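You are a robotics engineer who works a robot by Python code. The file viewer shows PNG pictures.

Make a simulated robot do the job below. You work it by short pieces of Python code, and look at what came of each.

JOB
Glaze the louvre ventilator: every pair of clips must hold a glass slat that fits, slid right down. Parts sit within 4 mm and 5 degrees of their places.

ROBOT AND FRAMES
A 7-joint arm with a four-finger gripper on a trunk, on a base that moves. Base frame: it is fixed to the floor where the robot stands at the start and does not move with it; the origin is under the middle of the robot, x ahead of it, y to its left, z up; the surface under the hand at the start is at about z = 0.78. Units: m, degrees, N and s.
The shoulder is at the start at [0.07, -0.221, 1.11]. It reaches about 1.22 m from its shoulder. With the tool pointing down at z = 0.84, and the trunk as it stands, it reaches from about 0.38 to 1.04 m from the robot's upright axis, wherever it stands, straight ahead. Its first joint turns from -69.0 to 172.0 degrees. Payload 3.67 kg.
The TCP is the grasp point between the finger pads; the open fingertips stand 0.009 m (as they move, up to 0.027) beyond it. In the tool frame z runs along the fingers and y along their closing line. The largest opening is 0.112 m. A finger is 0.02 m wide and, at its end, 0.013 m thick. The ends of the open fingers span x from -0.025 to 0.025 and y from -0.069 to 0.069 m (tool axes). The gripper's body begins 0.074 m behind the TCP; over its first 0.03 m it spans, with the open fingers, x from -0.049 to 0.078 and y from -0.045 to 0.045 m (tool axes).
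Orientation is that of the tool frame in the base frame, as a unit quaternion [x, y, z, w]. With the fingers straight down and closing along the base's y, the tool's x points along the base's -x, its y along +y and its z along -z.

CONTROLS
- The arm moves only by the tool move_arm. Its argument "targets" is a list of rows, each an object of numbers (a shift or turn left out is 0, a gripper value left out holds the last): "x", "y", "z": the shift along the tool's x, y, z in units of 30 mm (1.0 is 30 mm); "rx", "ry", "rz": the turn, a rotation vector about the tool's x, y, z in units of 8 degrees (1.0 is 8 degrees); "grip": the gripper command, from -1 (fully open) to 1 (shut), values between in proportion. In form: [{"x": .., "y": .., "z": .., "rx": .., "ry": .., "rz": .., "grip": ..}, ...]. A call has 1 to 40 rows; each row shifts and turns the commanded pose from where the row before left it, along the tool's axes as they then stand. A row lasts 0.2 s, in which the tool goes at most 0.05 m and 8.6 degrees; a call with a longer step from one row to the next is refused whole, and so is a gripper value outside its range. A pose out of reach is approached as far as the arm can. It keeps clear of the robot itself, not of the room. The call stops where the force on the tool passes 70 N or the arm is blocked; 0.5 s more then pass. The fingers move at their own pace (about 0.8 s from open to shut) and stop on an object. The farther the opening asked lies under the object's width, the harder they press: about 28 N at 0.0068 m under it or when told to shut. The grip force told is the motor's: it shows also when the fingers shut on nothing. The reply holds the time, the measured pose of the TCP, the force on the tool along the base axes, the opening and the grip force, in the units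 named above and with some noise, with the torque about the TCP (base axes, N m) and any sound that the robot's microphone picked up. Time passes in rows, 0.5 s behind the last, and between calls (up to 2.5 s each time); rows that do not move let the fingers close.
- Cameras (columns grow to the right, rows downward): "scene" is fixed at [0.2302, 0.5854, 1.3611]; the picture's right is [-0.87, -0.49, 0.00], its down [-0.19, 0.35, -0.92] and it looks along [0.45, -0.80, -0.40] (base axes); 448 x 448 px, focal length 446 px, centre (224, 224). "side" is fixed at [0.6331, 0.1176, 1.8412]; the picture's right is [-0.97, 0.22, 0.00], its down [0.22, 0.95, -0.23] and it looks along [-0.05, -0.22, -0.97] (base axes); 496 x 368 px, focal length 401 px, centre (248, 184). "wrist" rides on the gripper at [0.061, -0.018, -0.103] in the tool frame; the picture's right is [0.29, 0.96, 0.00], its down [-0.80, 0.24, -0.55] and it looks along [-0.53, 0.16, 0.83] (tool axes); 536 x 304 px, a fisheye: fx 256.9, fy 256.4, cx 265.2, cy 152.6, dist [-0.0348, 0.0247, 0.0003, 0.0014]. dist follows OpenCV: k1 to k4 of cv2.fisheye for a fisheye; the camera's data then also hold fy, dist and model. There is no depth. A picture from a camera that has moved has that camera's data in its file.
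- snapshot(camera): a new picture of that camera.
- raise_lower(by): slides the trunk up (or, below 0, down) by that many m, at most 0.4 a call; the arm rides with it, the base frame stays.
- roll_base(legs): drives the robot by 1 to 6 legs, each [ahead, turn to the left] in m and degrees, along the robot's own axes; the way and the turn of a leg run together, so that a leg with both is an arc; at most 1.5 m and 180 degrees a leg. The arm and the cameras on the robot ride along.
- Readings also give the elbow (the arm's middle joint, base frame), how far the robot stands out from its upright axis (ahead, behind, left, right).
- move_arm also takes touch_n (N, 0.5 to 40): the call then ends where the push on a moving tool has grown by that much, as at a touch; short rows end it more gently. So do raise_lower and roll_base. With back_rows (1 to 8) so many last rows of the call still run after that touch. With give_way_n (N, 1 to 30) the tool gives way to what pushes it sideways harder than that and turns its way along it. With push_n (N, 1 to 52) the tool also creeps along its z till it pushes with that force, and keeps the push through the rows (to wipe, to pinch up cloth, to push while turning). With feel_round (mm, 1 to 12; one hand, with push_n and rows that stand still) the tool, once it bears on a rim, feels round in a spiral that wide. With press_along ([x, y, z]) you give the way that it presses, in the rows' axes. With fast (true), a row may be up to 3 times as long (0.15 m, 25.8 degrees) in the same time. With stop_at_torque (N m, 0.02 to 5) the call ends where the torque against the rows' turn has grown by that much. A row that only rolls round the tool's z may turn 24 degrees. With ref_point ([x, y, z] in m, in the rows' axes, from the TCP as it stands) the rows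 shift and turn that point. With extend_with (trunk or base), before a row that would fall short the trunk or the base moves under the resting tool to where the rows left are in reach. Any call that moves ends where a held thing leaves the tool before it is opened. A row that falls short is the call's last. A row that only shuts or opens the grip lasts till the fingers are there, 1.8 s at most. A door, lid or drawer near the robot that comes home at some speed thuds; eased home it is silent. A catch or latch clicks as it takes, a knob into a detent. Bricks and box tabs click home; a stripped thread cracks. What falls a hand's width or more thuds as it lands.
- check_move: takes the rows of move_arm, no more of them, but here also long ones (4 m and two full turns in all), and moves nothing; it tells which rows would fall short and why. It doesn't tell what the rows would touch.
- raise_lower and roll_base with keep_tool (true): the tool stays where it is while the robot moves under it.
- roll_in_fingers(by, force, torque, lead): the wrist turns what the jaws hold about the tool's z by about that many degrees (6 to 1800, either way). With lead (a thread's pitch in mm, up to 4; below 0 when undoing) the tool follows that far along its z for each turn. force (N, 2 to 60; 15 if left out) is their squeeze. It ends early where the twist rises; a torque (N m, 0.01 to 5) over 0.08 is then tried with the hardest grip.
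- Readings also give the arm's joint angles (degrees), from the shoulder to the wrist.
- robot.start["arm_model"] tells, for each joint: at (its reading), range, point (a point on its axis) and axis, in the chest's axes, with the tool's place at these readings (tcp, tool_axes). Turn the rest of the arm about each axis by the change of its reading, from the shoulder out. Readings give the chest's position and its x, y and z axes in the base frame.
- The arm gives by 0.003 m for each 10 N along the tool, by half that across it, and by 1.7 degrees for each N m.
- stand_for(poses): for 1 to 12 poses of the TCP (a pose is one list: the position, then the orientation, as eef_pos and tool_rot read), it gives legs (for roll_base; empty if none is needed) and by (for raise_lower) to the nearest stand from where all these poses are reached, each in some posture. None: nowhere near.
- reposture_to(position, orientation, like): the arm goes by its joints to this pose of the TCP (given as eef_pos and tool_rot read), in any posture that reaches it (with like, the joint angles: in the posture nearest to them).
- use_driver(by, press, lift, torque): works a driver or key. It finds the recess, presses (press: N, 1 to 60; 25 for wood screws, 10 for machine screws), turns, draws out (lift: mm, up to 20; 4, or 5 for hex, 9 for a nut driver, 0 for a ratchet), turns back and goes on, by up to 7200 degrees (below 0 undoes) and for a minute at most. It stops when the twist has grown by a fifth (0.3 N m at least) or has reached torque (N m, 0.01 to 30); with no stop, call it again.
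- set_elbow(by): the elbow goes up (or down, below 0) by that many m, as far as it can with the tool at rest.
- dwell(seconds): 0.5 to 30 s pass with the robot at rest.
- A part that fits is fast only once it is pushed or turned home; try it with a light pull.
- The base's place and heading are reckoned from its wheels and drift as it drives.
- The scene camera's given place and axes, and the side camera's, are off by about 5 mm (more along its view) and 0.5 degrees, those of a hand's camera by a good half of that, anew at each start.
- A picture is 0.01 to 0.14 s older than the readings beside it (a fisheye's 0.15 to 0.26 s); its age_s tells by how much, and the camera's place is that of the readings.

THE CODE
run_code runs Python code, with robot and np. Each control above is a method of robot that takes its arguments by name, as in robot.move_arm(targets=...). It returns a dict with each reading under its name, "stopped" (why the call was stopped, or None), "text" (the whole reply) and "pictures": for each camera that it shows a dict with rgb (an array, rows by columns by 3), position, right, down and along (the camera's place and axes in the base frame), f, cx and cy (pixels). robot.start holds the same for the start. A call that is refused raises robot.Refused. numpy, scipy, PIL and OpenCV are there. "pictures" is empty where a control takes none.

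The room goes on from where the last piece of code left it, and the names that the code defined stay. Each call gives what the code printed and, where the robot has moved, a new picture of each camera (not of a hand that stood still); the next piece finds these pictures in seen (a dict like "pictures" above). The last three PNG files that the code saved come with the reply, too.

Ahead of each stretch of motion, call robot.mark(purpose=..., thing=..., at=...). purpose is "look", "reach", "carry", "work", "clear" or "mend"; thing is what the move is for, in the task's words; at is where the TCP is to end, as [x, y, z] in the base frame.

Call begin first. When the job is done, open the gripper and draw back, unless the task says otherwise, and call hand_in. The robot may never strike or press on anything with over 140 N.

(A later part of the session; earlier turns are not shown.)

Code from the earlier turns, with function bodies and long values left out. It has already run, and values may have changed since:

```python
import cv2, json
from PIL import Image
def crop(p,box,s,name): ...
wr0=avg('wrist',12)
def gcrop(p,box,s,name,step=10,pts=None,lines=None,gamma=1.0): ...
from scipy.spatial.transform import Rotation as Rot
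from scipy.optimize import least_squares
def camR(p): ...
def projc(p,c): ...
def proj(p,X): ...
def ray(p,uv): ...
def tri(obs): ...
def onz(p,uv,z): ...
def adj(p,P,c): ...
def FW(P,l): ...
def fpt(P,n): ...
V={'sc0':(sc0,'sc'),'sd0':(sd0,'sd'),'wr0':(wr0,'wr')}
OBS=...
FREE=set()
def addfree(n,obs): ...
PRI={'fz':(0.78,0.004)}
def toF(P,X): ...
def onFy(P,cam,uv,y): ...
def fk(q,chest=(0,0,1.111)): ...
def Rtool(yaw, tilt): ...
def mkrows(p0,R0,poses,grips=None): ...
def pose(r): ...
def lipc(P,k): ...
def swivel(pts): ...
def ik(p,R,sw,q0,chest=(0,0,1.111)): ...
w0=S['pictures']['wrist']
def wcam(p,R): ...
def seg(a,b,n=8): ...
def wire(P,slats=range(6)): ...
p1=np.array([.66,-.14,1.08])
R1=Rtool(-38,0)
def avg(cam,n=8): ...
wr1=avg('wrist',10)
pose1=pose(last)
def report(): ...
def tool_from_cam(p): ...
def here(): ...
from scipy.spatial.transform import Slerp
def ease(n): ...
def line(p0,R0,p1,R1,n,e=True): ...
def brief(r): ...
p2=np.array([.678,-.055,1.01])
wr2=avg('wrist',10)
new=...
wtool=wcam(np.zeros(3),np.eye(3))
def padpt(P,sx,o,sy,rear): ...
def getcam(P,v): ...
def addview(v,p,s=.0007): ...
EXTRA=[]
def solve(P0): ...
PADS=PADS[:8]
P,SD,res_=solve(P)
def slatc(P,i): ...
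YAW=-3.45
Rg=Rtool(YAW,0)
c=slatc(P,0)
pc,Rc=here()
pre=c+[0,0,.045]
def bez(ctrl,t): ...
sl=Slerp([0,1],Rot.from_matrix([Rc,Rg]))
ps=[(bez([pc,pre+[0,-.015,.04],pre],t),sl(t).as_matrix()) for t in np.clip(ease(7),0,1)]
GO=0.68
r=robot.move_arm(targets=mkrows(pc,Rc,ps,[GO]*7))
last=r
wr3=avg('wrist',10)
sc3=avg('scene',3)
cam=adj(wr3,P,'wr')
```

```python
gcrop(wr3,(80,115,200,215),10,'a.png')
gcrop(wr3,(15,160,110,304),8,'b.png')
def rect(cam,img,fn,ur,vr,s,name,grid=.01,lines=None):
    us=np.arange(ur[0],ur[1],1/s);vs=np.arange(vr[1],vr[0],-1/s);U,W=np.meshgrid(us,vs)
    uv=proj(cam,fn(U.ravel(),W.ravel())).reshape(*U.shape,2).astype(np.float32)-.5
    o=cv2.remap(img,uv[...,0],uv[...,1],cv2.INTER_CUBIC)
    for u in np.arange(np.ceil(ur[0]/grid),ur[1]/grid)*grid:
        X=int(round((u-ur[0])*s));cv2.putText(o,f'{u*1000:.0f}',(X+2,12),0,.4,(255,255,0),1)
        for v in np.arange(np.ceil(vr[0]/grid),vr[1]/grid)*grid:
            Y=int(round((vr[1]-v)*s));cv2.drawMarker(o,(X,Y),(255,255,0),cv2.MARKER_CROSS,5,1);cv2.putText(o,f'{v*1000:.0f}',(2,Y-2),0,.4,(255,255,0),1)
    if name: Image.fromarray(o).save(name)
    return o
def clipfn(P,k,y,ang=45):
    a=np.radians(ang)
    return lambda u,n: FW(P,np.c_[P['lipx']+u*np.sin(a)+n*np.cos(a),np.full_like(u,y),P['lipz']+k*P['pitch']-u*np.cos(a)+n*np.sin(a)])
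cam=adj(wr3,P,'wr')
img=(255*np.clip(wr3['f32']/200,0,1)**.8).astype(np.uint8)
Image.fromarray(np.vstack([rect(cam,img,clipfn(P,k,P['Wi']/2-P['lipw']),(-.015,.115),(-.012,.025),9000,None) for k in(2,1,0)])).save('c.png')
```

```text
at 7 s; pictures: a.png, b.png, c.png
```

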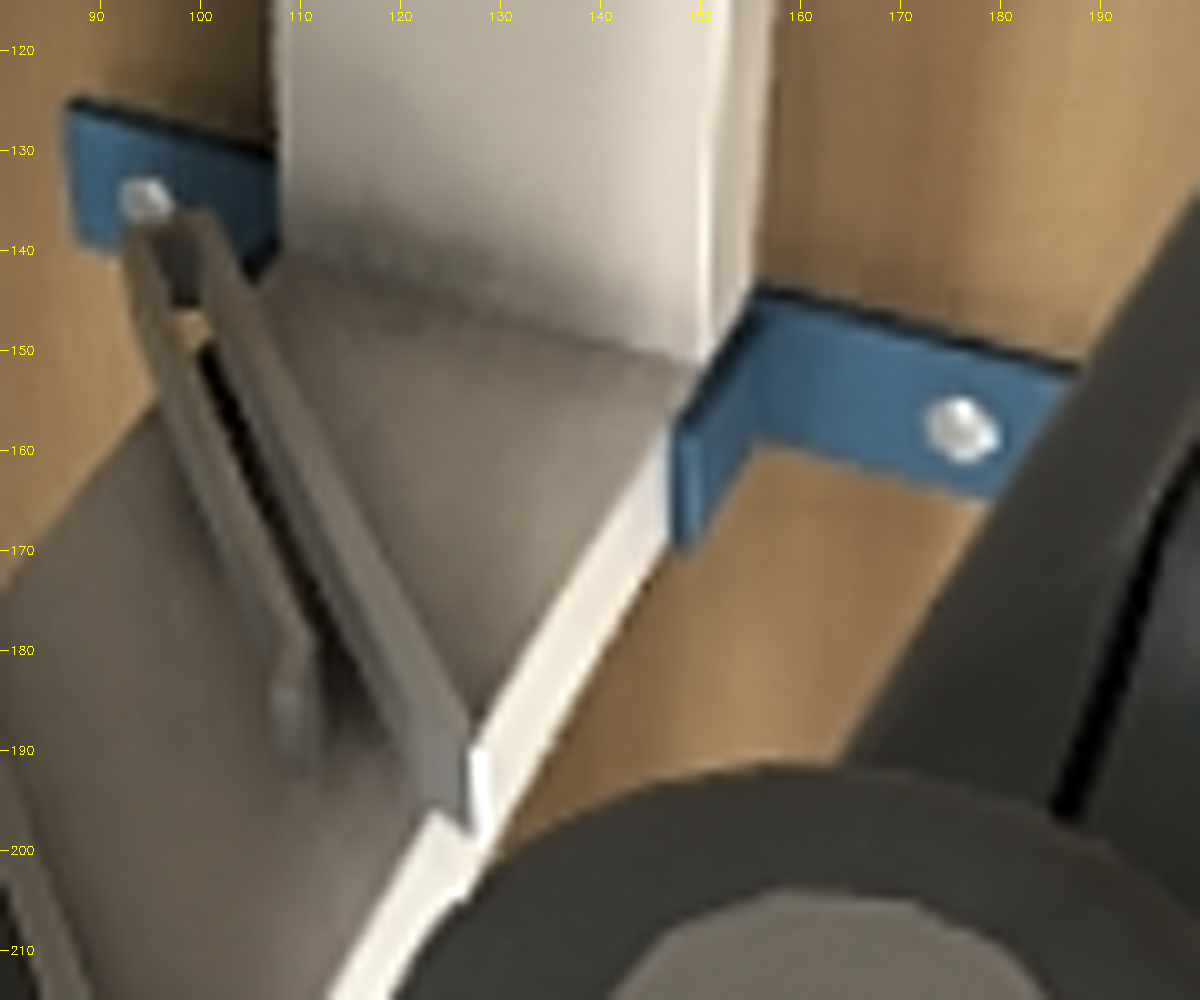

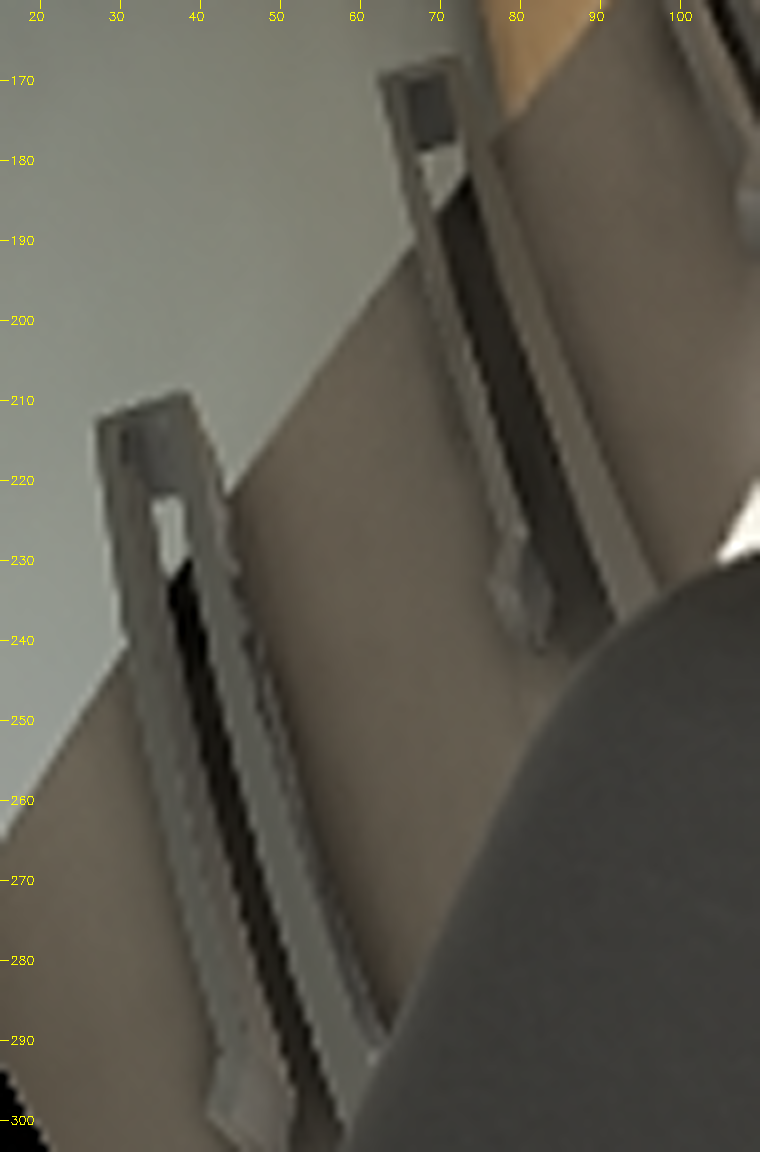

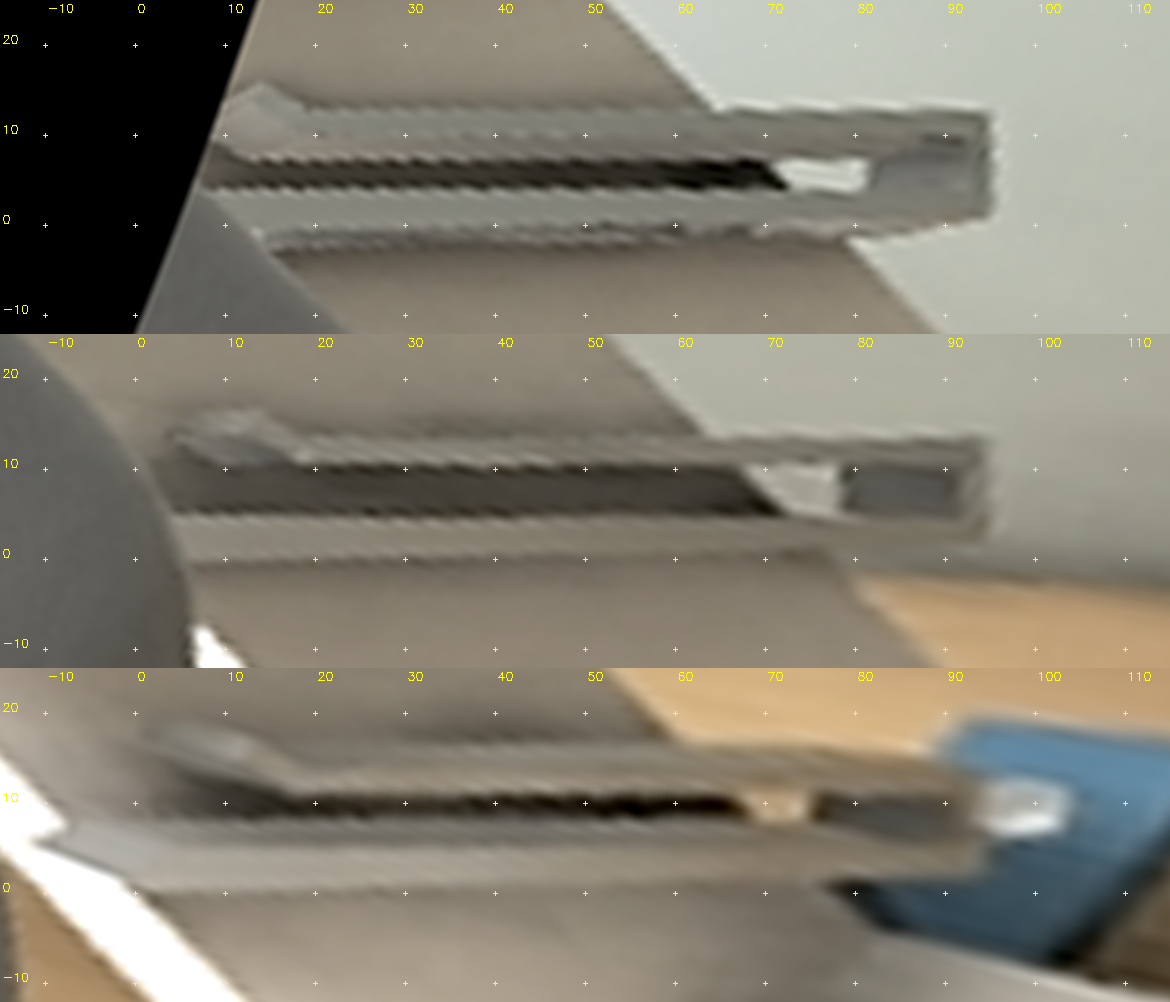

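```python
_fpt=fpt
def CW(P,k,u,y,n):
    a=np.radians(P.get('ang',45))
    return FW(P,[P['lipx']+u*np.sin(a)+n*np.cos(a),y,P['lipz']+k*P['pitch']-u*np.cos(a)+n*np.sin(a)])
def fpt(P,n):
    s=1 if 'L' in n else -1
    if n.startswith('end'): return CW(P,int(n[4]),P['ue'],s*(P['Wi']/2-P['lipw']),P['nc']+(1 if n[5]=='h' else -1)*P['nh'])
    if n.startswith('knee'): return CW(P,int(n[5]),P['uk'],s*(P['Wi']/2-P['lipw']),P['nc']+P['nh'])
    if n.startswith('sill'): return FW(P,[0 if n[5]=='f' else P['D'],s*P['Wi']/2,P['hs']])
    return _fpt(P,n)
P.update(ang=45.,ue=.0945,nc=.0076,nh=.0057,uk=.019,hs=.018)
addview('wr3',wr3)
new=[('screwLf','wr3',176.1,157.8),('screwLb','wr3',94.5,135.2),('lipL0i','wr3',127.7,189.2),('lipL0o','wr3',128.3,198.3),
('endL2h','wr3',26.7,212.2),('endL2l','wr3',38.6,208.8),('endL1h','wr3',62.2,169.1),('endL1l','wr3',72.1,166.9),('endL0l','wr3',101,135.7),
('endL2h','wr2',58.7,247.7),('endL2l','wr2',67.3,244.6),('endR3h','sc0',122,207.5),('kneeL2','wr3',42.3,292.2),('kneeL1','wr3',77.6,227.3),
('sillLf','wr3',150,152.3),('sillLb','wr3',108.3,140),('s5r','wr3',525.5,31.5),('s4r','wr3',491.5,42.5),('s1l','wr3',274,223.5)]
new=new[:-3]
print([(n,(proj(getcam(P,v),fpt(P,n))[0]-(a,b)).round(1).tolist()) for n,v,a,b in new])
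OBS+=new
P,SD,res_=solve(P);report()
cam=getcam(P,'wr3')
gcrop(wr3,(215,190,305,250),12,'a.png',pts=[proj(cam,fpt(P,f's{i}l'))[0] for i in range(2)])
gcrop(wr3,(195,55,385,225),6,'b.png')
gcrop(wr3,(450,5,536,65),12,'c.png',pts=[proj(cam,fpt(P,f's{i}r'))[0] for i in (4,5)])
```

```text
[('screwLf', [0.3, -0.9]), ('screwLb', [0.8, -0.9]), ('lipL0i', [0.2, -1.1]), ('lipL0o', [0.4, -0.6]), ('endL2h', [-0.5, 0.8]), ('endL2l', [-1.1, 0.8]), ('endL1h', [0.2, 0.3]), ('endL1l', [0.3, -0.1]), ('endL0l', [0.1, -0.1]), ('endL2h', [23.1, -35.9]), ('endL2l', [22.2, -35.3]), ('endR3h', [-1.2, -1.6]), ('kneeL2', [-0.1, -0.4]), ('kneeL1', [0.4, -0.5]), ('sillLf', [0.5, -1.0]), ('sillLb', [-0.0, -0.6])]
fx 0.7976±0.0006 | fy 0.0301±0.0007 | fz 0.7731±0.0015 | yaw -4.3749±0.0880 | Wo 0.3038±0.0009 | Wi 0.2727±0.0008 | D 0.0615±0.0005 | H 0.3478±0.0012 | hd 0.0193±0.0006 | lipx -0.0079±0.0003 | lipz 0.1027±0.0008 | pitch 0.0621±0.0002 | lipw 0.0133±0.0002 | sx 0.0315±0.0003 | sz 0.0041±0.0008 | sctx -0.0014±0.0015 | scty 0.0271±0.0016 | sctz -0.0325±0.0025 | scrx -1.1272±0.0843 | scry -0.6869±0.0910 | scrz -0.9115±0.0754 | sdtx 0.0082±0.0016 | sdty 0.0078±0.0016 | sdtz -0.0120±0.0023 | sdrx 0.1000±0.0922 | sdry 0.2783±0.0957 | sdrz -0.8566±0.1004 | wrtx -0.0062±0.0002 | wrty 0.0021±0.0004 | wrtz 0.0022±0.0007 | wrrx -0.7684±0.0595 | wrry -0.8628±0.0678 | wrrz -0.4980±0.0628 | pxo 0.0244±0.0002 | pxi 0.0050±0.0001 | py 0.0560±0.0002 | pz 0.0078±0.0006 | pL 0.0450±0.0010 | wr0_x 0.0011±0.0005 | wr0_y -0.0064±0.0006 | wr0_z -0.0047±0.0006 | wr1_x 0.0013±0.0004 | wr1_y 0.0008±0.0004 | wr1_z -0.0036±0.0005 | wr2_x 0.0007±0.0004 | wr2_y 0.0029±0.0004 | wr2_z -0.0101±0.0004 | ang 46.7158±0.2787 | ue 0.0865±0.0005 | nc 0.0189±0.0005 | nh 0.0061±0.0002 | uk 0.0118±0.0005 | hs 0.0281±0.0010 | wr3_x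 -0.0023±0.0005 | wr3_y 0.0013±0.0005 | wr3_z 0.0197±0.0005
rms 2.3759605391465914
0 [0.6906 0.0366 0.8767] 0.2631 -3.43 [-0.1072 -0.0017  0.1036]
1 [0.6554 0.0287 0.8763] 0.2291 -3.31 [-0.1417 -0.0122  0.1032]
2 [0.6207 0.0323 0.8759] 0.2631 -3.35 [-0.1765 -0.0113  0.1028]
3 [0.5868 0.0465 0.8748] 0.2631 -3.5 [-0.2114  0.0003  0.1017]
4 [0.5519 0.0532 0.8741] 0.2301 -3.71 [-0.2467  0.0043  0.1011]
5 [0.5158 0.0426 0.8741] 0.2641 -3.7 [-0.2819 -0.009   0.101 ]
[('TRf', 'sc0', [-0.6, 1.4]), ('TRb', 'sd0', [1.1, -0.2]), ('TRb', 'sc0', [0.2, 1.8]), ('TLf', 'sd0', [-0.9, 0.5]), ('TLf', 'wr0', [2.5, 1.6]), ('TLb', 'sd0', [-0.9, -0.0]), ('screwLf', 'sd0', [0.5, 1.9]), ('screwRf', 'sd0', [1.2, 0.1]), ('screwRf', 'sc0', [1.0, 0.2]), ('screwRb', 'wr0', [-0.8, 1.4]), ('screwRb', 'sc0', [1.0, 0.8]), ('ILf', 'sc0', [-1.5, 1.0]), ('IRf', 'sc0', [0.7, 1.2]), ('ILf', 'wr0', [3.1, 0.8]), ('BLf', 'sc0', [1.2, -0.3]), ('lipL3i', 'sc0', [-0.9, 0.5]), ('lipL2i', 'sc0', [-0.9, -0.2]), ('lipL1i', 'sc0', [-0.7, -0.8]), ('lipL0i', 'sc0', [-0.5, -1.3]), ('lipL1o', 'sc0', [-0.2, -1.1]), ('lipL0o', 'sc0', [-0.0, -1.9]), ('lipR3o', 'sc0', [0.9, 1.0]), ('lipR2o', 'sc0', [1.0, 0.0]), ('lipR1o', 'sc0', [1.3, -0.8]), ('lipR0o', 'sc0', [1.6, -1.1]), ('lipR3o', 'sd0', [1.4, -1.3]), ('lipR2o', 'sd0', [1.1, -1.2]), ('lipR1o', 'sd0', [1.3, -1.1]), ('lipR0o', 'sd0', [0.9, -1.1]), ('lipL3o', 'sd0', [0.4, 2.4]), ('lipL3i', 'sd0', [0.3, 2.2]), ('s0r', 'sc0', [-0.9, 0.1]), ('s0l', 'sc0', [1.5, 1.2]), ('s0l', 'wr0', [-1.8, -0.7]), ('s1r', 'sd0', [-1.1, 0.2]), ('s1r', 'sc0', [-1.5, 0.2]), ('s1l', 'sd0', [-0.1, -0.9]), ('s1l', 'sc0', [1.1, 1.0]), ('s1l', 'wr0', [-1.9, -0.6]), ('s2r', 'sd0', [-1.0, 0.6]), ('s2r', 'sc0', [-1.3, 0.5]), ('s2l', 'sc0', [1.0, 0.6]), ('s2l', 'wr0', [-1.9, -0.8]), ('s3r', 'sd0', [-1.2, -0.1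]), ('s3r', 'sc0', [-1.4, 0.7]), ('s3l', 'sd0', [-0.2, -0.7]), ('s3l', 'sc0', [0.8, 0.7]), ('s3l', 'wr0', [-2.5, -0.6]), ('s4r', 'sd0', [-0.8, 0.2]), ('s4r', 'sc0', [-1.1, 0.6]), ('s4l', 'sd0', [-0.6, -0.8]), ('s4l', 'wr0', [-2.2, -0.7]), ('s5r', 'sc0', [-1.3, 0.8]), ('s5l', 'wr0', [-2.4, -0.8]), ('screwLf', 'wr1', [-1.1, 3.3]), ('screwRf', 'wr1', [0.7, -0.8]), ('screwLb', 'wr1', [-2.9, 3.4]), ('s1r', 'wr1', [-0.8, -0.8]), ('s3r', 'wr1', [-0.8, -1.2]), ('s4r', 'wr1', [-0.5, -0.9]), ('s5r', 'wr1', [-0.3, -1.1]), ('s0l', 'wr1', [-1.1, -1.4]), ('s1l', 'wr1', [-1.0, -1.6]), ('s2l', 'wr1', [-1.1, -1.3]), ('lipR1i', 'wr1', [1.0, 0.1]), ('lipR2i', 'wr1', [1.5, 1.1]), ('lipR0o', 'wr1', [0.8, 0.0]), ('lipR1o', 'wr1', [1.1, 0.3]), ('lipR2o', 'wr1', [1.1, 1.0]), ('screwLf', 'wr2', [-3.3, 8.0]), ('s0r', 'wr2', [0.7, 0.2]), ('s1r', 'wr2', [1.1, 0.7]), ('s2r', 'wr2', [1.1, 0.2]), ('s3r', 'wr2', [1.1, 1.2]), ('s4r', 'wr2', [0.9, 0.8]), ('s5r', 'wr2', [0.7, 1.0]), ('s0l', 'wr2', [-1.2, 3.3]), ('s1l', 'wr2', [-0.9, 3.3]), ('s2l', 'wr2', [-0.6, 3.0]), ('s3l', 'wr2', [-0.7, 2.2]), ('s4l', 'wr2', [-0.5, 2.2]), ('s5l', 'wr2', [-0.1, 2.0]), ('lipR2i', 'wr2', [-5.1, -1.2]), ('lipR1i', 'wr2', [-1.8, -0.3]), ('lipR0i', 'wr2', [-0.1, 0.8]), ('screwLf', 'wr3', [0.9, -4.9]), ('screwLb', 'wr3', [3.5, -4.6]), ('lipL0i', 'wr3', [4.6, -5.8]), ('lipL0o', 'wr3', [4.3, -5.5]), ('endL2h', 'wr3', [-2.5, 4.4]), ('endL2l', 'wr3', [-2.7, 4.0]), ('endL1h', 'wr3', [-3.3, 4.9]), ('endL1l', 'wr3', [-2.7, 4.2]), ('endL0l', 'wr3', [-4.0, 4.7]), ('endL2h', 'wr2', [10.5, -15.1]), ('endL2l', 'wr2', [10.3, -15.0]), ('endR3h', 'sc0', [-1.1, -7.9]), ('kneeL2', 'wr3', [0.7, -1.1]), ('kneeL1', 'wr3', [-0.8, 1.5])]
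at 7 s; pictures: a.png, b.png, c.png
```

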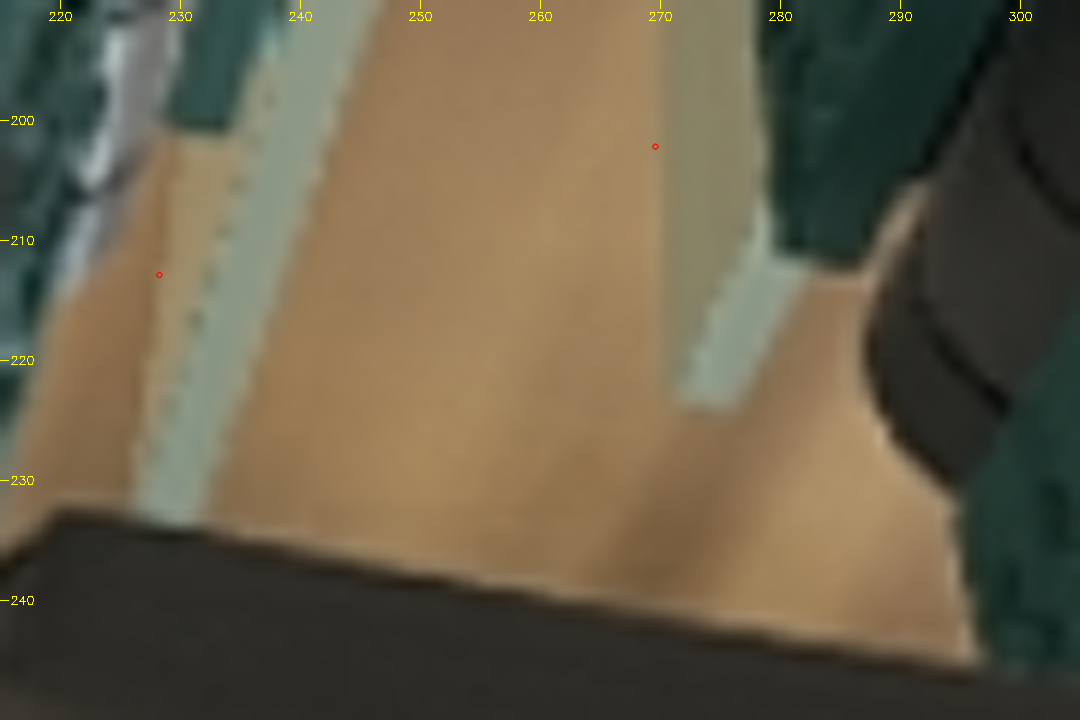

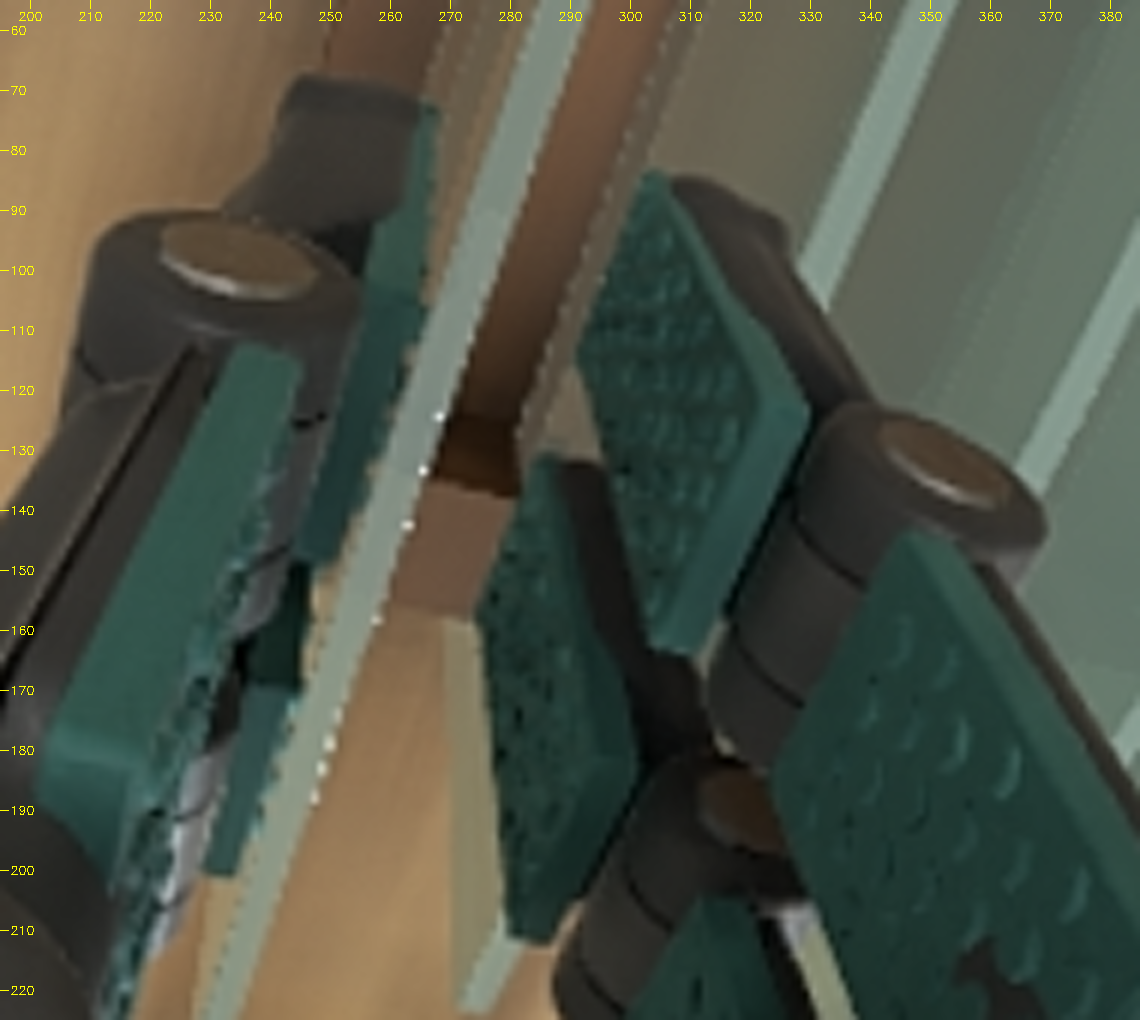

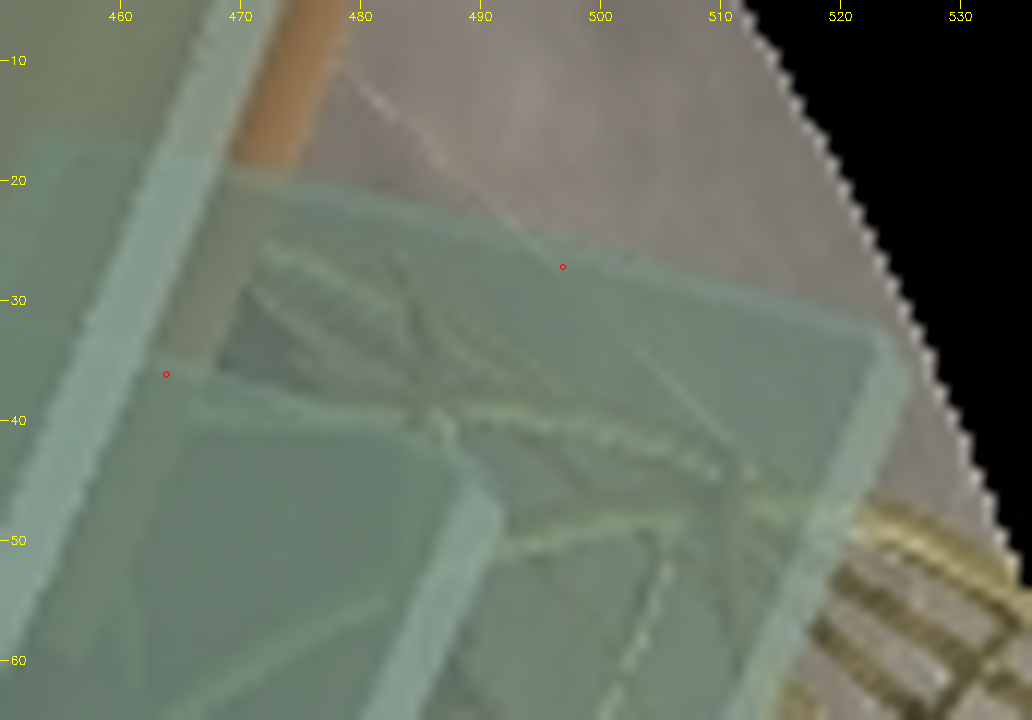

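```python
OBS=[(n.replace('endL2','endL3') if v=='wr2' else n,v,a,b) for n,v,a,b in OBS if n!='endR3h']
# rigid slat model
O2=[]
for n,v,a,b in OBS:
    if n in FREE:
        kind='b' if v=='sd0' or (v=='wr2' and n[2]=='r') else 'm'
        O2.append(('g'+n[1:]+kind,v,a,b))
    else: O2.append((n,v,a,b))
OBS=O2+[('g1lt','wr3',273.8,224.1),('g5rt','wr3',524.5,35.2),('g4rt','wr3',490.4,46)]
for n in FREE:
    for k in'xyz': P.pop(n+k)
FREE=set()
for i,y in enumerate([.0016,-.0082,-.0073,.0044,.0087,-.0043]): P[f'gx{i}']=-.1072-.034*i;P[f'gy{i}']=y
P.update(gL=.258,gS=.225,gz=.1075,gc=.002,gt=.005,gyaw=0.);PRI.update(gc=(.002,.002),gt=(.005,.001),gyaw=(0,1.))
def GW(P,i,dx,dy,dz):
    return FW(P,[P[f'gx{i}']+dx-dy*np.radians(P['gyaw']),P[f'gy{i}']+dy,P['gz']+dz])
def gl(P,i): return P['gS'] if i in(1,4) else P['gL']
_fpt2=fpt
def fpt(P,n):
    if n[0]=='g':
        i=int(n[1]);s=1 if n[2]=='l' else -1;f={'t':0,'m':.5,'b':1}[n[3]]
        return GW(P,i,0,s*(gl(P,i)/2-P['gc']*(1-f)),-P['gc']*f)
    return _fpt2(P,n)
def slatc(P,i): return GW(P,i,0,0,0)
def report():
    print(' | '.join(f'{k} {P[k]:.4f}±{SD[k]:.4f}' for k in P))
    rr=res_[:2*len(OBS)].reshape(-1,2)*.4;print('rms',np.sqrt(np.mean(rr**2)))
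    print([(o[0],o[1],x.round(1).tolist()) for o,x in zip(OBS,rr) if abs(x).max()>.8][:15])
P,SD,res_=solve(P);report()
for v,nm in(('wr2','a'),('sc0','b')):
    cam=getcam(P,v);ims=[]
    for i in(0,2,3,5):
        fn=lambda u,w:FW(P,np.c_[np.full_like(u,P[f'gx{i}']),P[f'gy{i}']+u,P['gz']+w])
        ims.append(np.hstack([rect(cam,V[v][0]['rgb'],fn,ur,(-.022,.008),9000,None) for ur in((-.155,-.105),(.105,.155))]))
    Image.fromarray(np.vstack(ims)).save(nm+'.png')
```

```text
fx 0.7983±0.0006 | fy 0.0256±0.0006 | fz 0.7786±0.0014 | yaw -3.4791±0.0879 | Wo 0.2970±0.0009 | Wi 0.2617±0.0007 | D 0.0601±0.0005 | H 0.3412±0.0012 | hd 0.0178±0.0006 | lipx -0.0061±0.0003 | lipz 0.0969±0.0008 | pitch 0.0622±0.0002 | lipw 0.0129±0.0002 | sx 0.0303±0.0003 | sz 0.0044±0.0008 | sctx -0.0011±0.0014 | scty 0.0087±0.0015 | sctz -0.0025±0.0023 | scrx -0.2647±0.0818 | scry -0.3230±0.0908 | scrz -0.1112±0.0721 | sdtx -0.0013±0.0016 | sdty 0.0010±0.0016 | sdtz 0.0031±0.0022 | sdrx 0.3714±0.0925 | sdry 0.0346±0.0957 | sdrz -0.2647±0.0998 | wrtx -0.0039±0.0002 | wrty 0.0005±0.0004 | wrtz 0.0015±0.0007 | wrrx -0.1605±0.0565 | wrry -0.0296±0.0664 | wrrz -0.0657±0.0625 | pxo 0.0248±0.0002 | pxi 0.0051±0.0001 | py 0.0562±0.0002 | pz 0.0085±0.0006 | pL 0.0450±0.0010 | wr0_x 0.0001±0.0005 | wr0_y -0.0002±0.0006 | wr0_z 0.0000±0.0006 | wr1_x -0.0002±0.0004 | wr1_y -0.0001±0.0004 | wr1_z -0.0002±0.0005 | wr2_x 0.0000±0.0004 | wr2_y 0.0011±0.0004 | wr2_z 0.0007±0.0004 | ang 44.5428±0.2663 | ue 0.0967±0.0005 | nc 0.0080±0.0005 | nh 0.0059±0.0002 | uk 0.0194±0.0004 | hs 0.0178±0.0009 | wr3_x 0.0000±0.0004 | wr3_y -0.0011±0.0005 | wr3_z -0.0000±0.0005 | gx0 -0.1075±0.0004 | gy0 0.0015±0.0003 | gx1 -0.1418±0.0005 | gy1 -0.0084±0.0003 | gx2 -0.1759±0.0006 | gy2 -0.0073±0.0003 | gx3 -0.2100±0.0006 | gy3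 0.0044±0.0003 | gx4 -0.2443±0.0007 | gy4 0.0088±0.0004 | gx5 -0.2785±0.0008 | gy5 -0.0041±0.0004 | gL 0.2585±0.0008 | gS 0.2252±0.0007 | gz 0.1080±0.0009 | gc 0.0004±0.0003 | gt 0.0050±0.0010 | gyaw 0.1136±0.0705
rms 0.2969586810611653
[('screwLb', 'wr1', [-0.9, -0.3]), ('g4rm', 'wr1', [0.5, 1.1]), ('lipR1i', 'wr1', [-0.1, -0.8])]
at 7 s; pictures: a.png, b.png
```

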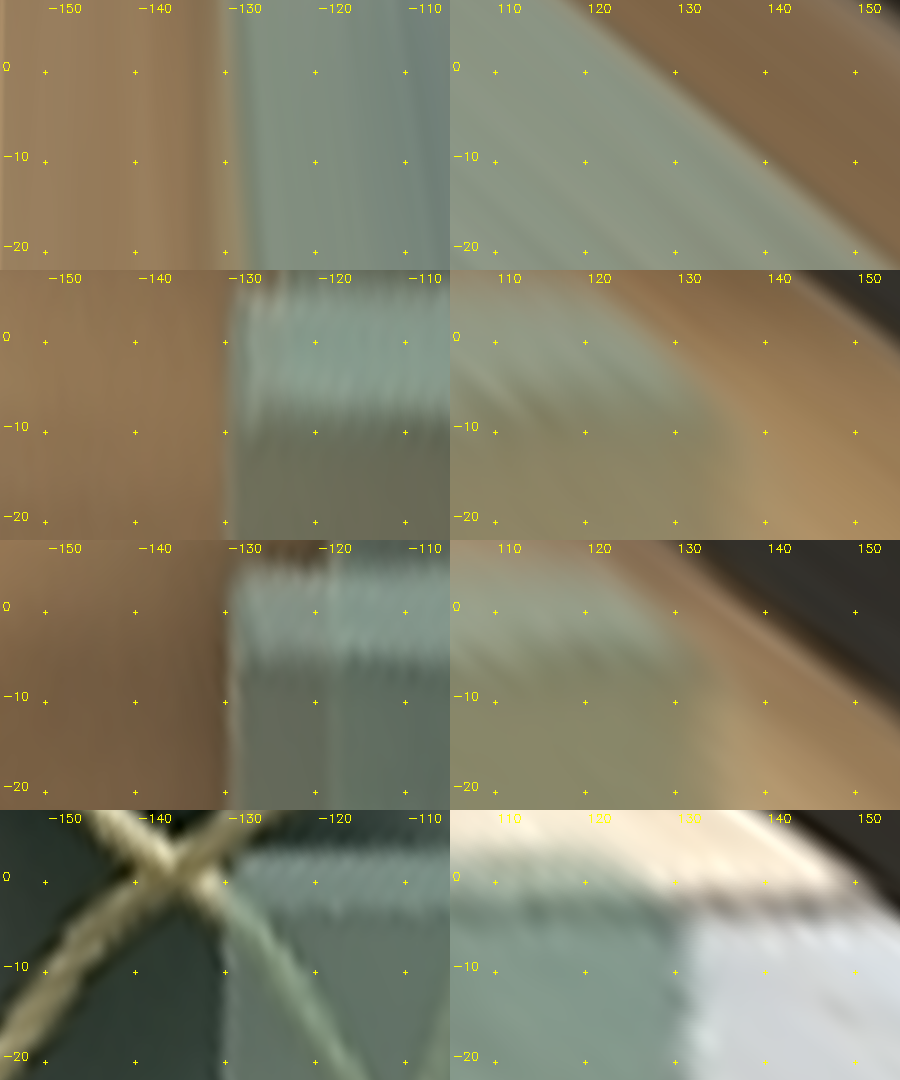

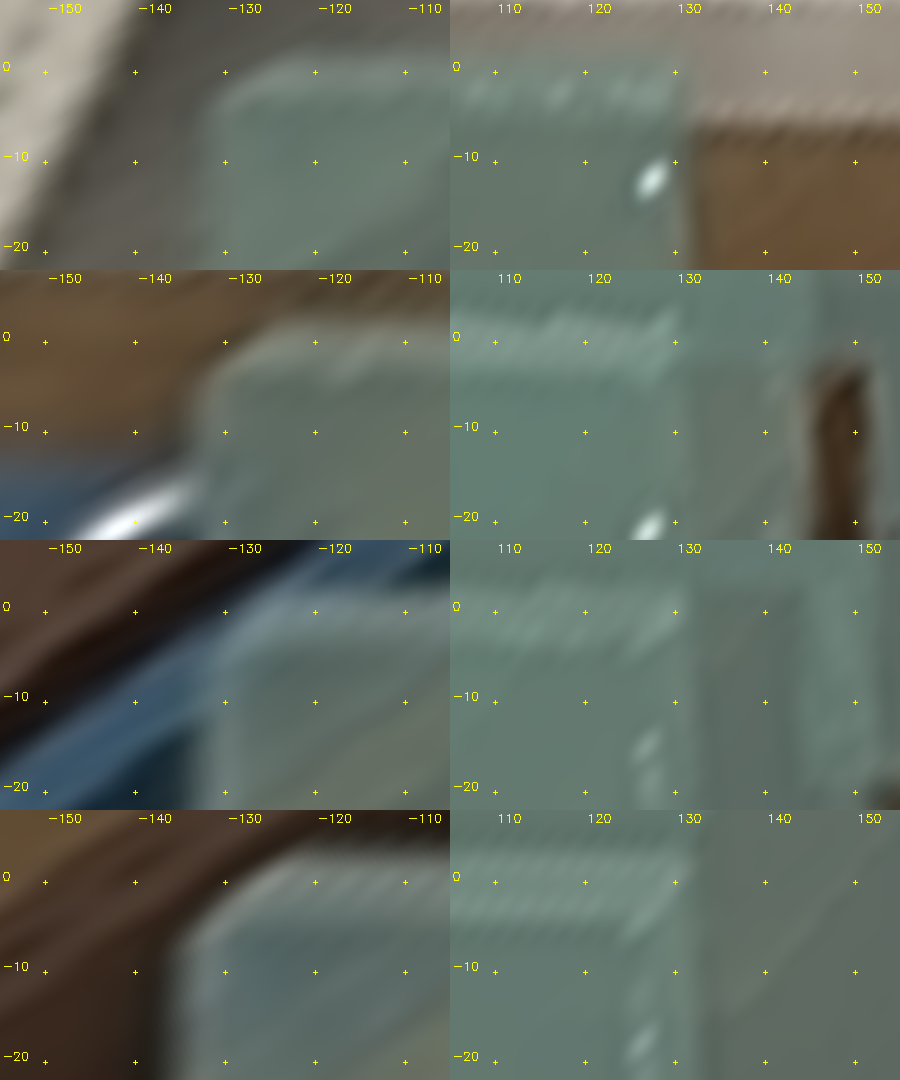

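```python
def rv(A,B): return np.degrees(Rot.from_matrix(A@B.T).as_rotvec())
def chain(cmd,frm,to):
    (p,R),(a,A),(b,B)=cmd,frm,to; return p+R@A.T@(b-a),R@A.T@B
cmd1=(p1,R1);cmd2=chain(cmd1,tool_from_cam(wr1),(p2,Rtool(-3.1,0)));cmd3=chain(cmd2,tool_from_cam(wr2),(pre,Rg))
for cmd,w,rd in((cmd1,wr1,pose1),(cmd2,wr2,(np.array([0.6796,-0.0538,1.0113]),None)),(cmd3,wr3,pose(last))):
    t=tool_from_cam(w);print('cmd',cmd[0],'cam',(t[0]-cmd[0])*1e3,rv(t[1],cmd[1]),'read',(rd[0]-cmd[0])*1e3,None if rd[1] is None else rv(rd[1],cmd[1]))
print(rv(cmd3[1],Rg));print(last['text'])
```

```text
cmd [ 0.66 -0.14  1.08] cam [-0.5411 -1.5613 -0.2048] [ 0.1723  0.2049 -0.0551] read [-0.6 -0.4 -0.9] [ 0.1558  0.2035 -0.0486]
cmd [ 0.6787 -0.0536  1.01  ] cam [ 0.0327 -1.7844  2.0769] [ 0.2158 -0.0274 -0.1442] read [ 0.892  -0.1691  1.2886] None
cmd [0.6908 0.0341 0.9288] cam [0.5051 0.7761 1.3704] [-0.0615 -0.3223  0.0794] read [ 0.709   0.5601 -0.0577] [-0.0341 -0.2626  0.2275]
[-0.2158  0.0274  0.1442]
time: 6.6
eef_pos: [0.6915, 0.0347, 0.9287]
tool_rot: [-0.688, 0.726, -0.003, 0.0]
ft_force: [-0.6, 0.3, -0.1]
ft_torque: [0.0, -0.02, 0.01]
grip_width: 0.0187
grasp_force: 0.0
joint angles: [128.0, 13.9, 46.9, 104.2, -55.6, -55.8, -21.9]
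elbow: [0.4904, -0.3255, 1.4045]
joints allow a turn about the tool's z of: [180.0, -160.0]
trunk travel left (down, up): [-0.558, 0.282]
robot x, y, heading: [-0.0017, -0.001, 0.0]
stands out: [0.752, 0.28, 0.3, 0.406]
chest position: [-0.0003, -0.0001, 1.1108]
chest axes: [[1.0, 0.0001, -0.0002], [-0.0001, 1.0, 0.0003], [0.0002, -0.0003, 1.0]]
at 7 s; pictures: none, as the robot has not moved
```

```python
camt=np.array([0.0613,-0.0184,-0.1034])
ct=adj(wtool,P,'wr')
def ontool(uv,ax,val):
    o,d=ray(adj(wtool,P,'wr'),uv);return o+d*(val-o[ax])/d[ax]
for n,uv,x in[('tipL',(267.8,72.3),.025),('tipR',(302.3,83.3),.025),('tipR2',(291,114),.005),('tipR4',(274.3,158),-.025),('tipLouter',(243,68),.025),('rearR',(321,121),.025),('rearL',(265,105),.025),('knL',(235,98),.0265),('knLout',(210.5,98),.026),('knR',(352,132),.0265),('knRout',(369.3,142),.026)]:
    print(n,ontool(uv,0,x))
print(ontool((302.3,83.3),1,.00935),ontool((274.3,158),1,.00935),ontool((321,121),1,.00935))
def viewtool(P,v):
    cam=getcam(P,v);ct=adj(wtool,P,'wr');R=camR(cam).T@camR(ct);return cam['position']-R@ct['position'],R
print(viewtool(P,'wr3')[0],cmd3[0],slatc(P,0))
cam=getcam(P,'wr3')
gcrop(wr3,(200,0,400,240),5,'a.png',lines=[proj(cam,[GW(P,i,dx,y,0) for y in np.linspace(-.11,.11,20)]) for i in(0,1) for dx in(-.0025,.0025)])
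```

```text
tipL [ 0.025  -0.0097  0.0263]
tipR [0.025 0.009 0.025]
tipR2 [0.005  0.01   0.0284]
tipR4 [-0.025   0.0097  0.0264]
tipLouter [ 0.025  -0.0225  0.0216]
rearR [ 0.025   0.0103 -0.0186]
rearL [ 0.025  -0.0112 -0.0187]
knL [ 0.0265 -0.022  -0.0233]
knLout [ 0.026  -0.0296 -0.0271]
knR [ 0.0265  0.0214 -0.0235]
knRout [ 0.026   0.0284 -0.0263]
[0.0246 0.0094 0.0265] [-0.0242  0.0094  0.0251] [ 0.026   0.0094 -0.0212]
[0.6913 0.0338 0.9301] [0.6908 0.0341 0.9288] [0.6911 0.0336 0.8866]
at 7 s; pictures: a.png
```

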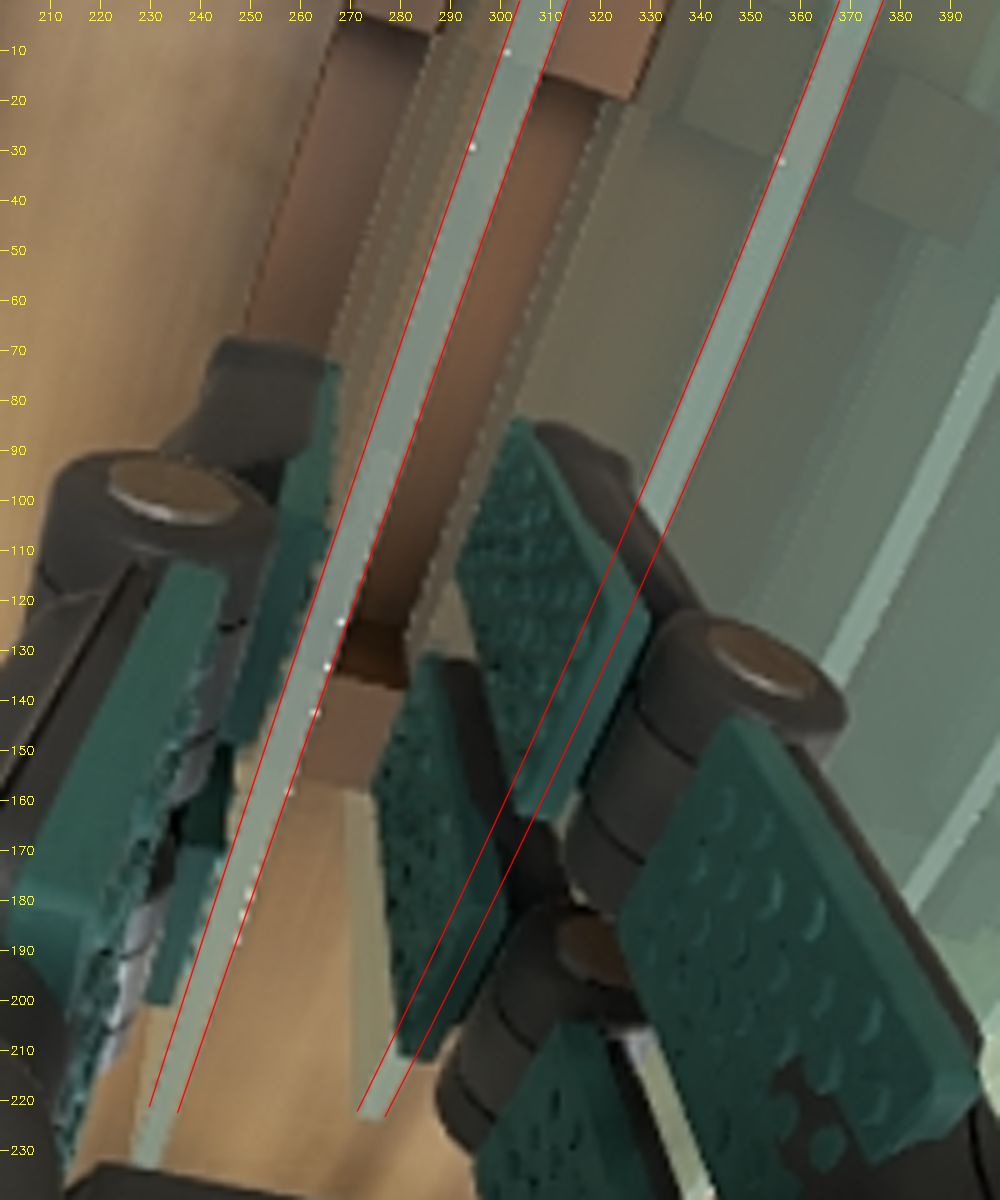

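```python
CMD=cmd3
def go(ps,grips=None,**kw):
    global CMD,last
    r=robot.move_arm(targets=mkrows(*CMD,ps,grips),**kw);last=r;brief(r)
    if r['stopped'] is None: CMD=ps[-1]
    else: CMD=here();print('STOPPED',r['text'])
    t=here();print('cmd',CMD[0],'cam-cmd',((t[0]-CMD[0])*1e3).round(1),rv(t[1],CMD[1]).round(2),'read-cmd',((pose(r)[0]-CMD[0])*1e3).round(1))
    return r
g=slatc(P,0)-[0,0,.002]
r=go(line(*CMD,g,Rg,4)+[(g,Rg)],[None]*4+[1.0])
wr4=avg('wrist',10)
addview('wr4',wr4);cam=getcam(P,'wr4')
gcrop(wr4,(0,0,536,304),2.5,'a.png',step=20,pts=[proj(cam,fpt(P,n))[0] for n in['g0lt','screwLf','screwLb','lipL0i','lipL0o','endL0h','endL0l','endL1h','endL1l','sillLf','sillLb']])
```

```text
{'stopped': None, 'time': 8.5, 'eef_pos': [0.6921, 0.0333, 0.884], 'ft_force': [0.4, -1.3, 0.5], 'ft_torque': [0.15, -0.03, -0.03], 'grip_width': 0.0052, 'grasp_force': 27.1, 'joint angles': [125.4, 12.4, 44.5, 104.3, -57.2, -51.8, -20.8]} ["joints allow a turn about the tool's z of: [180.0, -160.0]"]
cmd [0.6911 0.0336 0.8846] cam-cmd [-0.2  0.5 -1.5] [-0.06 -0.06  0.08] read-cmd [ 1.  -0.3 -0.6]
at 9 s; pictures: scene, wrist, side, a.png
```

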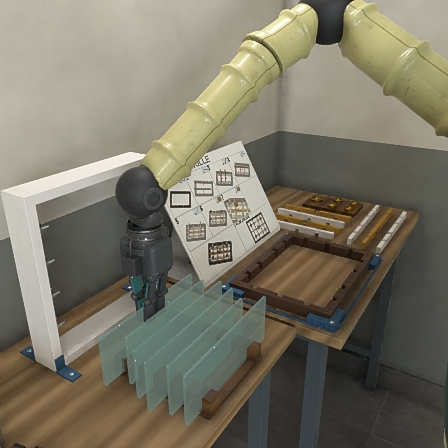

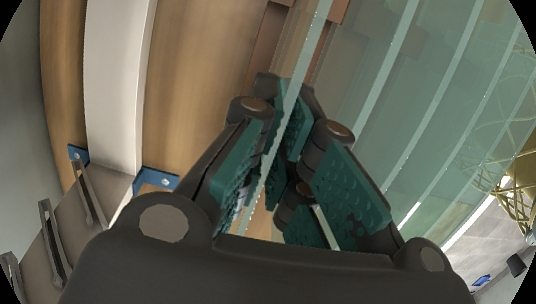

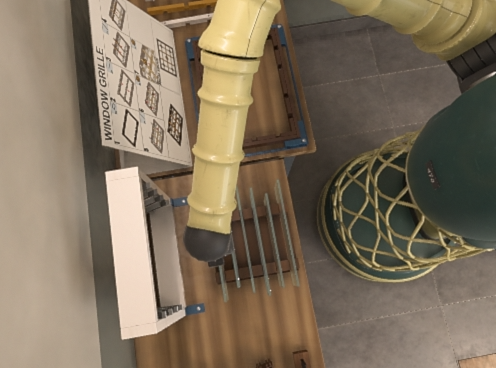

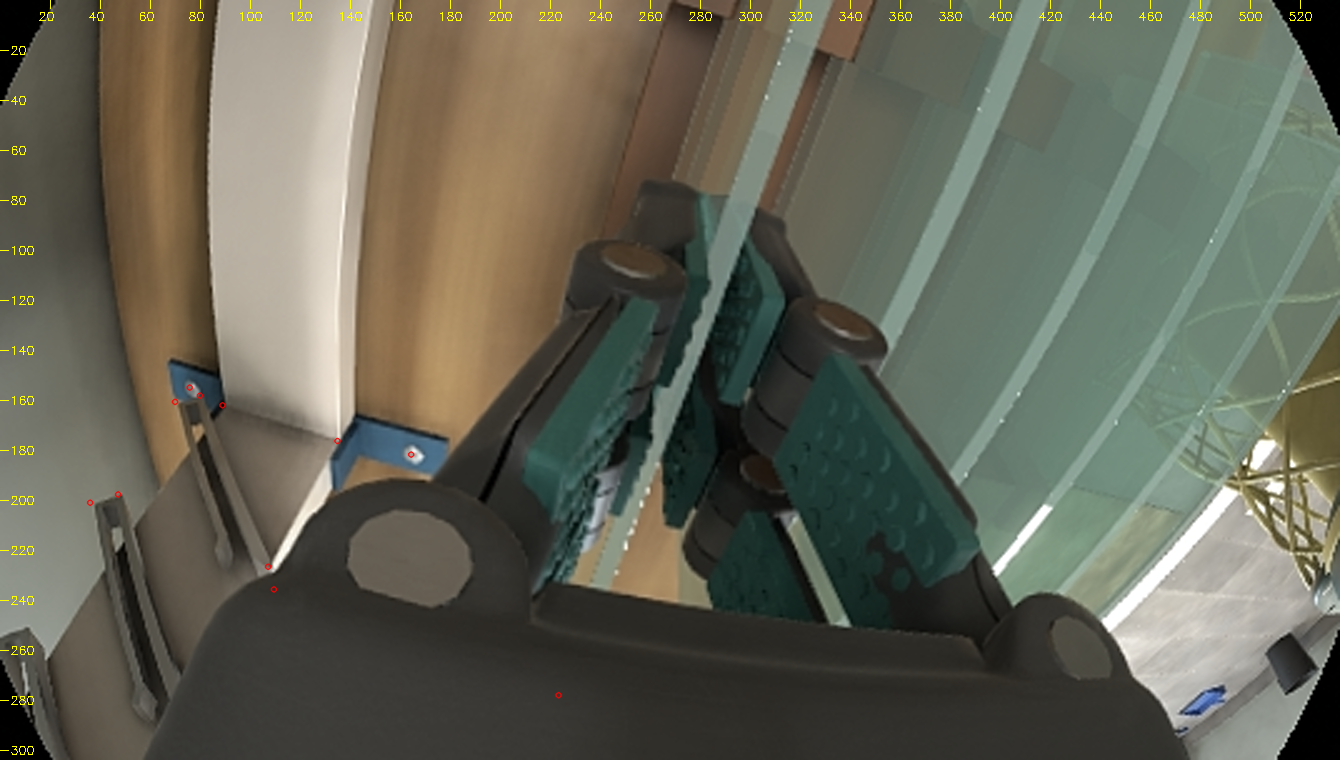

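```python
gcrop(wr4,(60,135,185,235),10,'a.png')
gcrop(wr4,(0,190,85,304),10,'b.png')
cmd4=CMD;read4=pose(last)
```

```text
at 9 s; pictures: a.png, b.png
```

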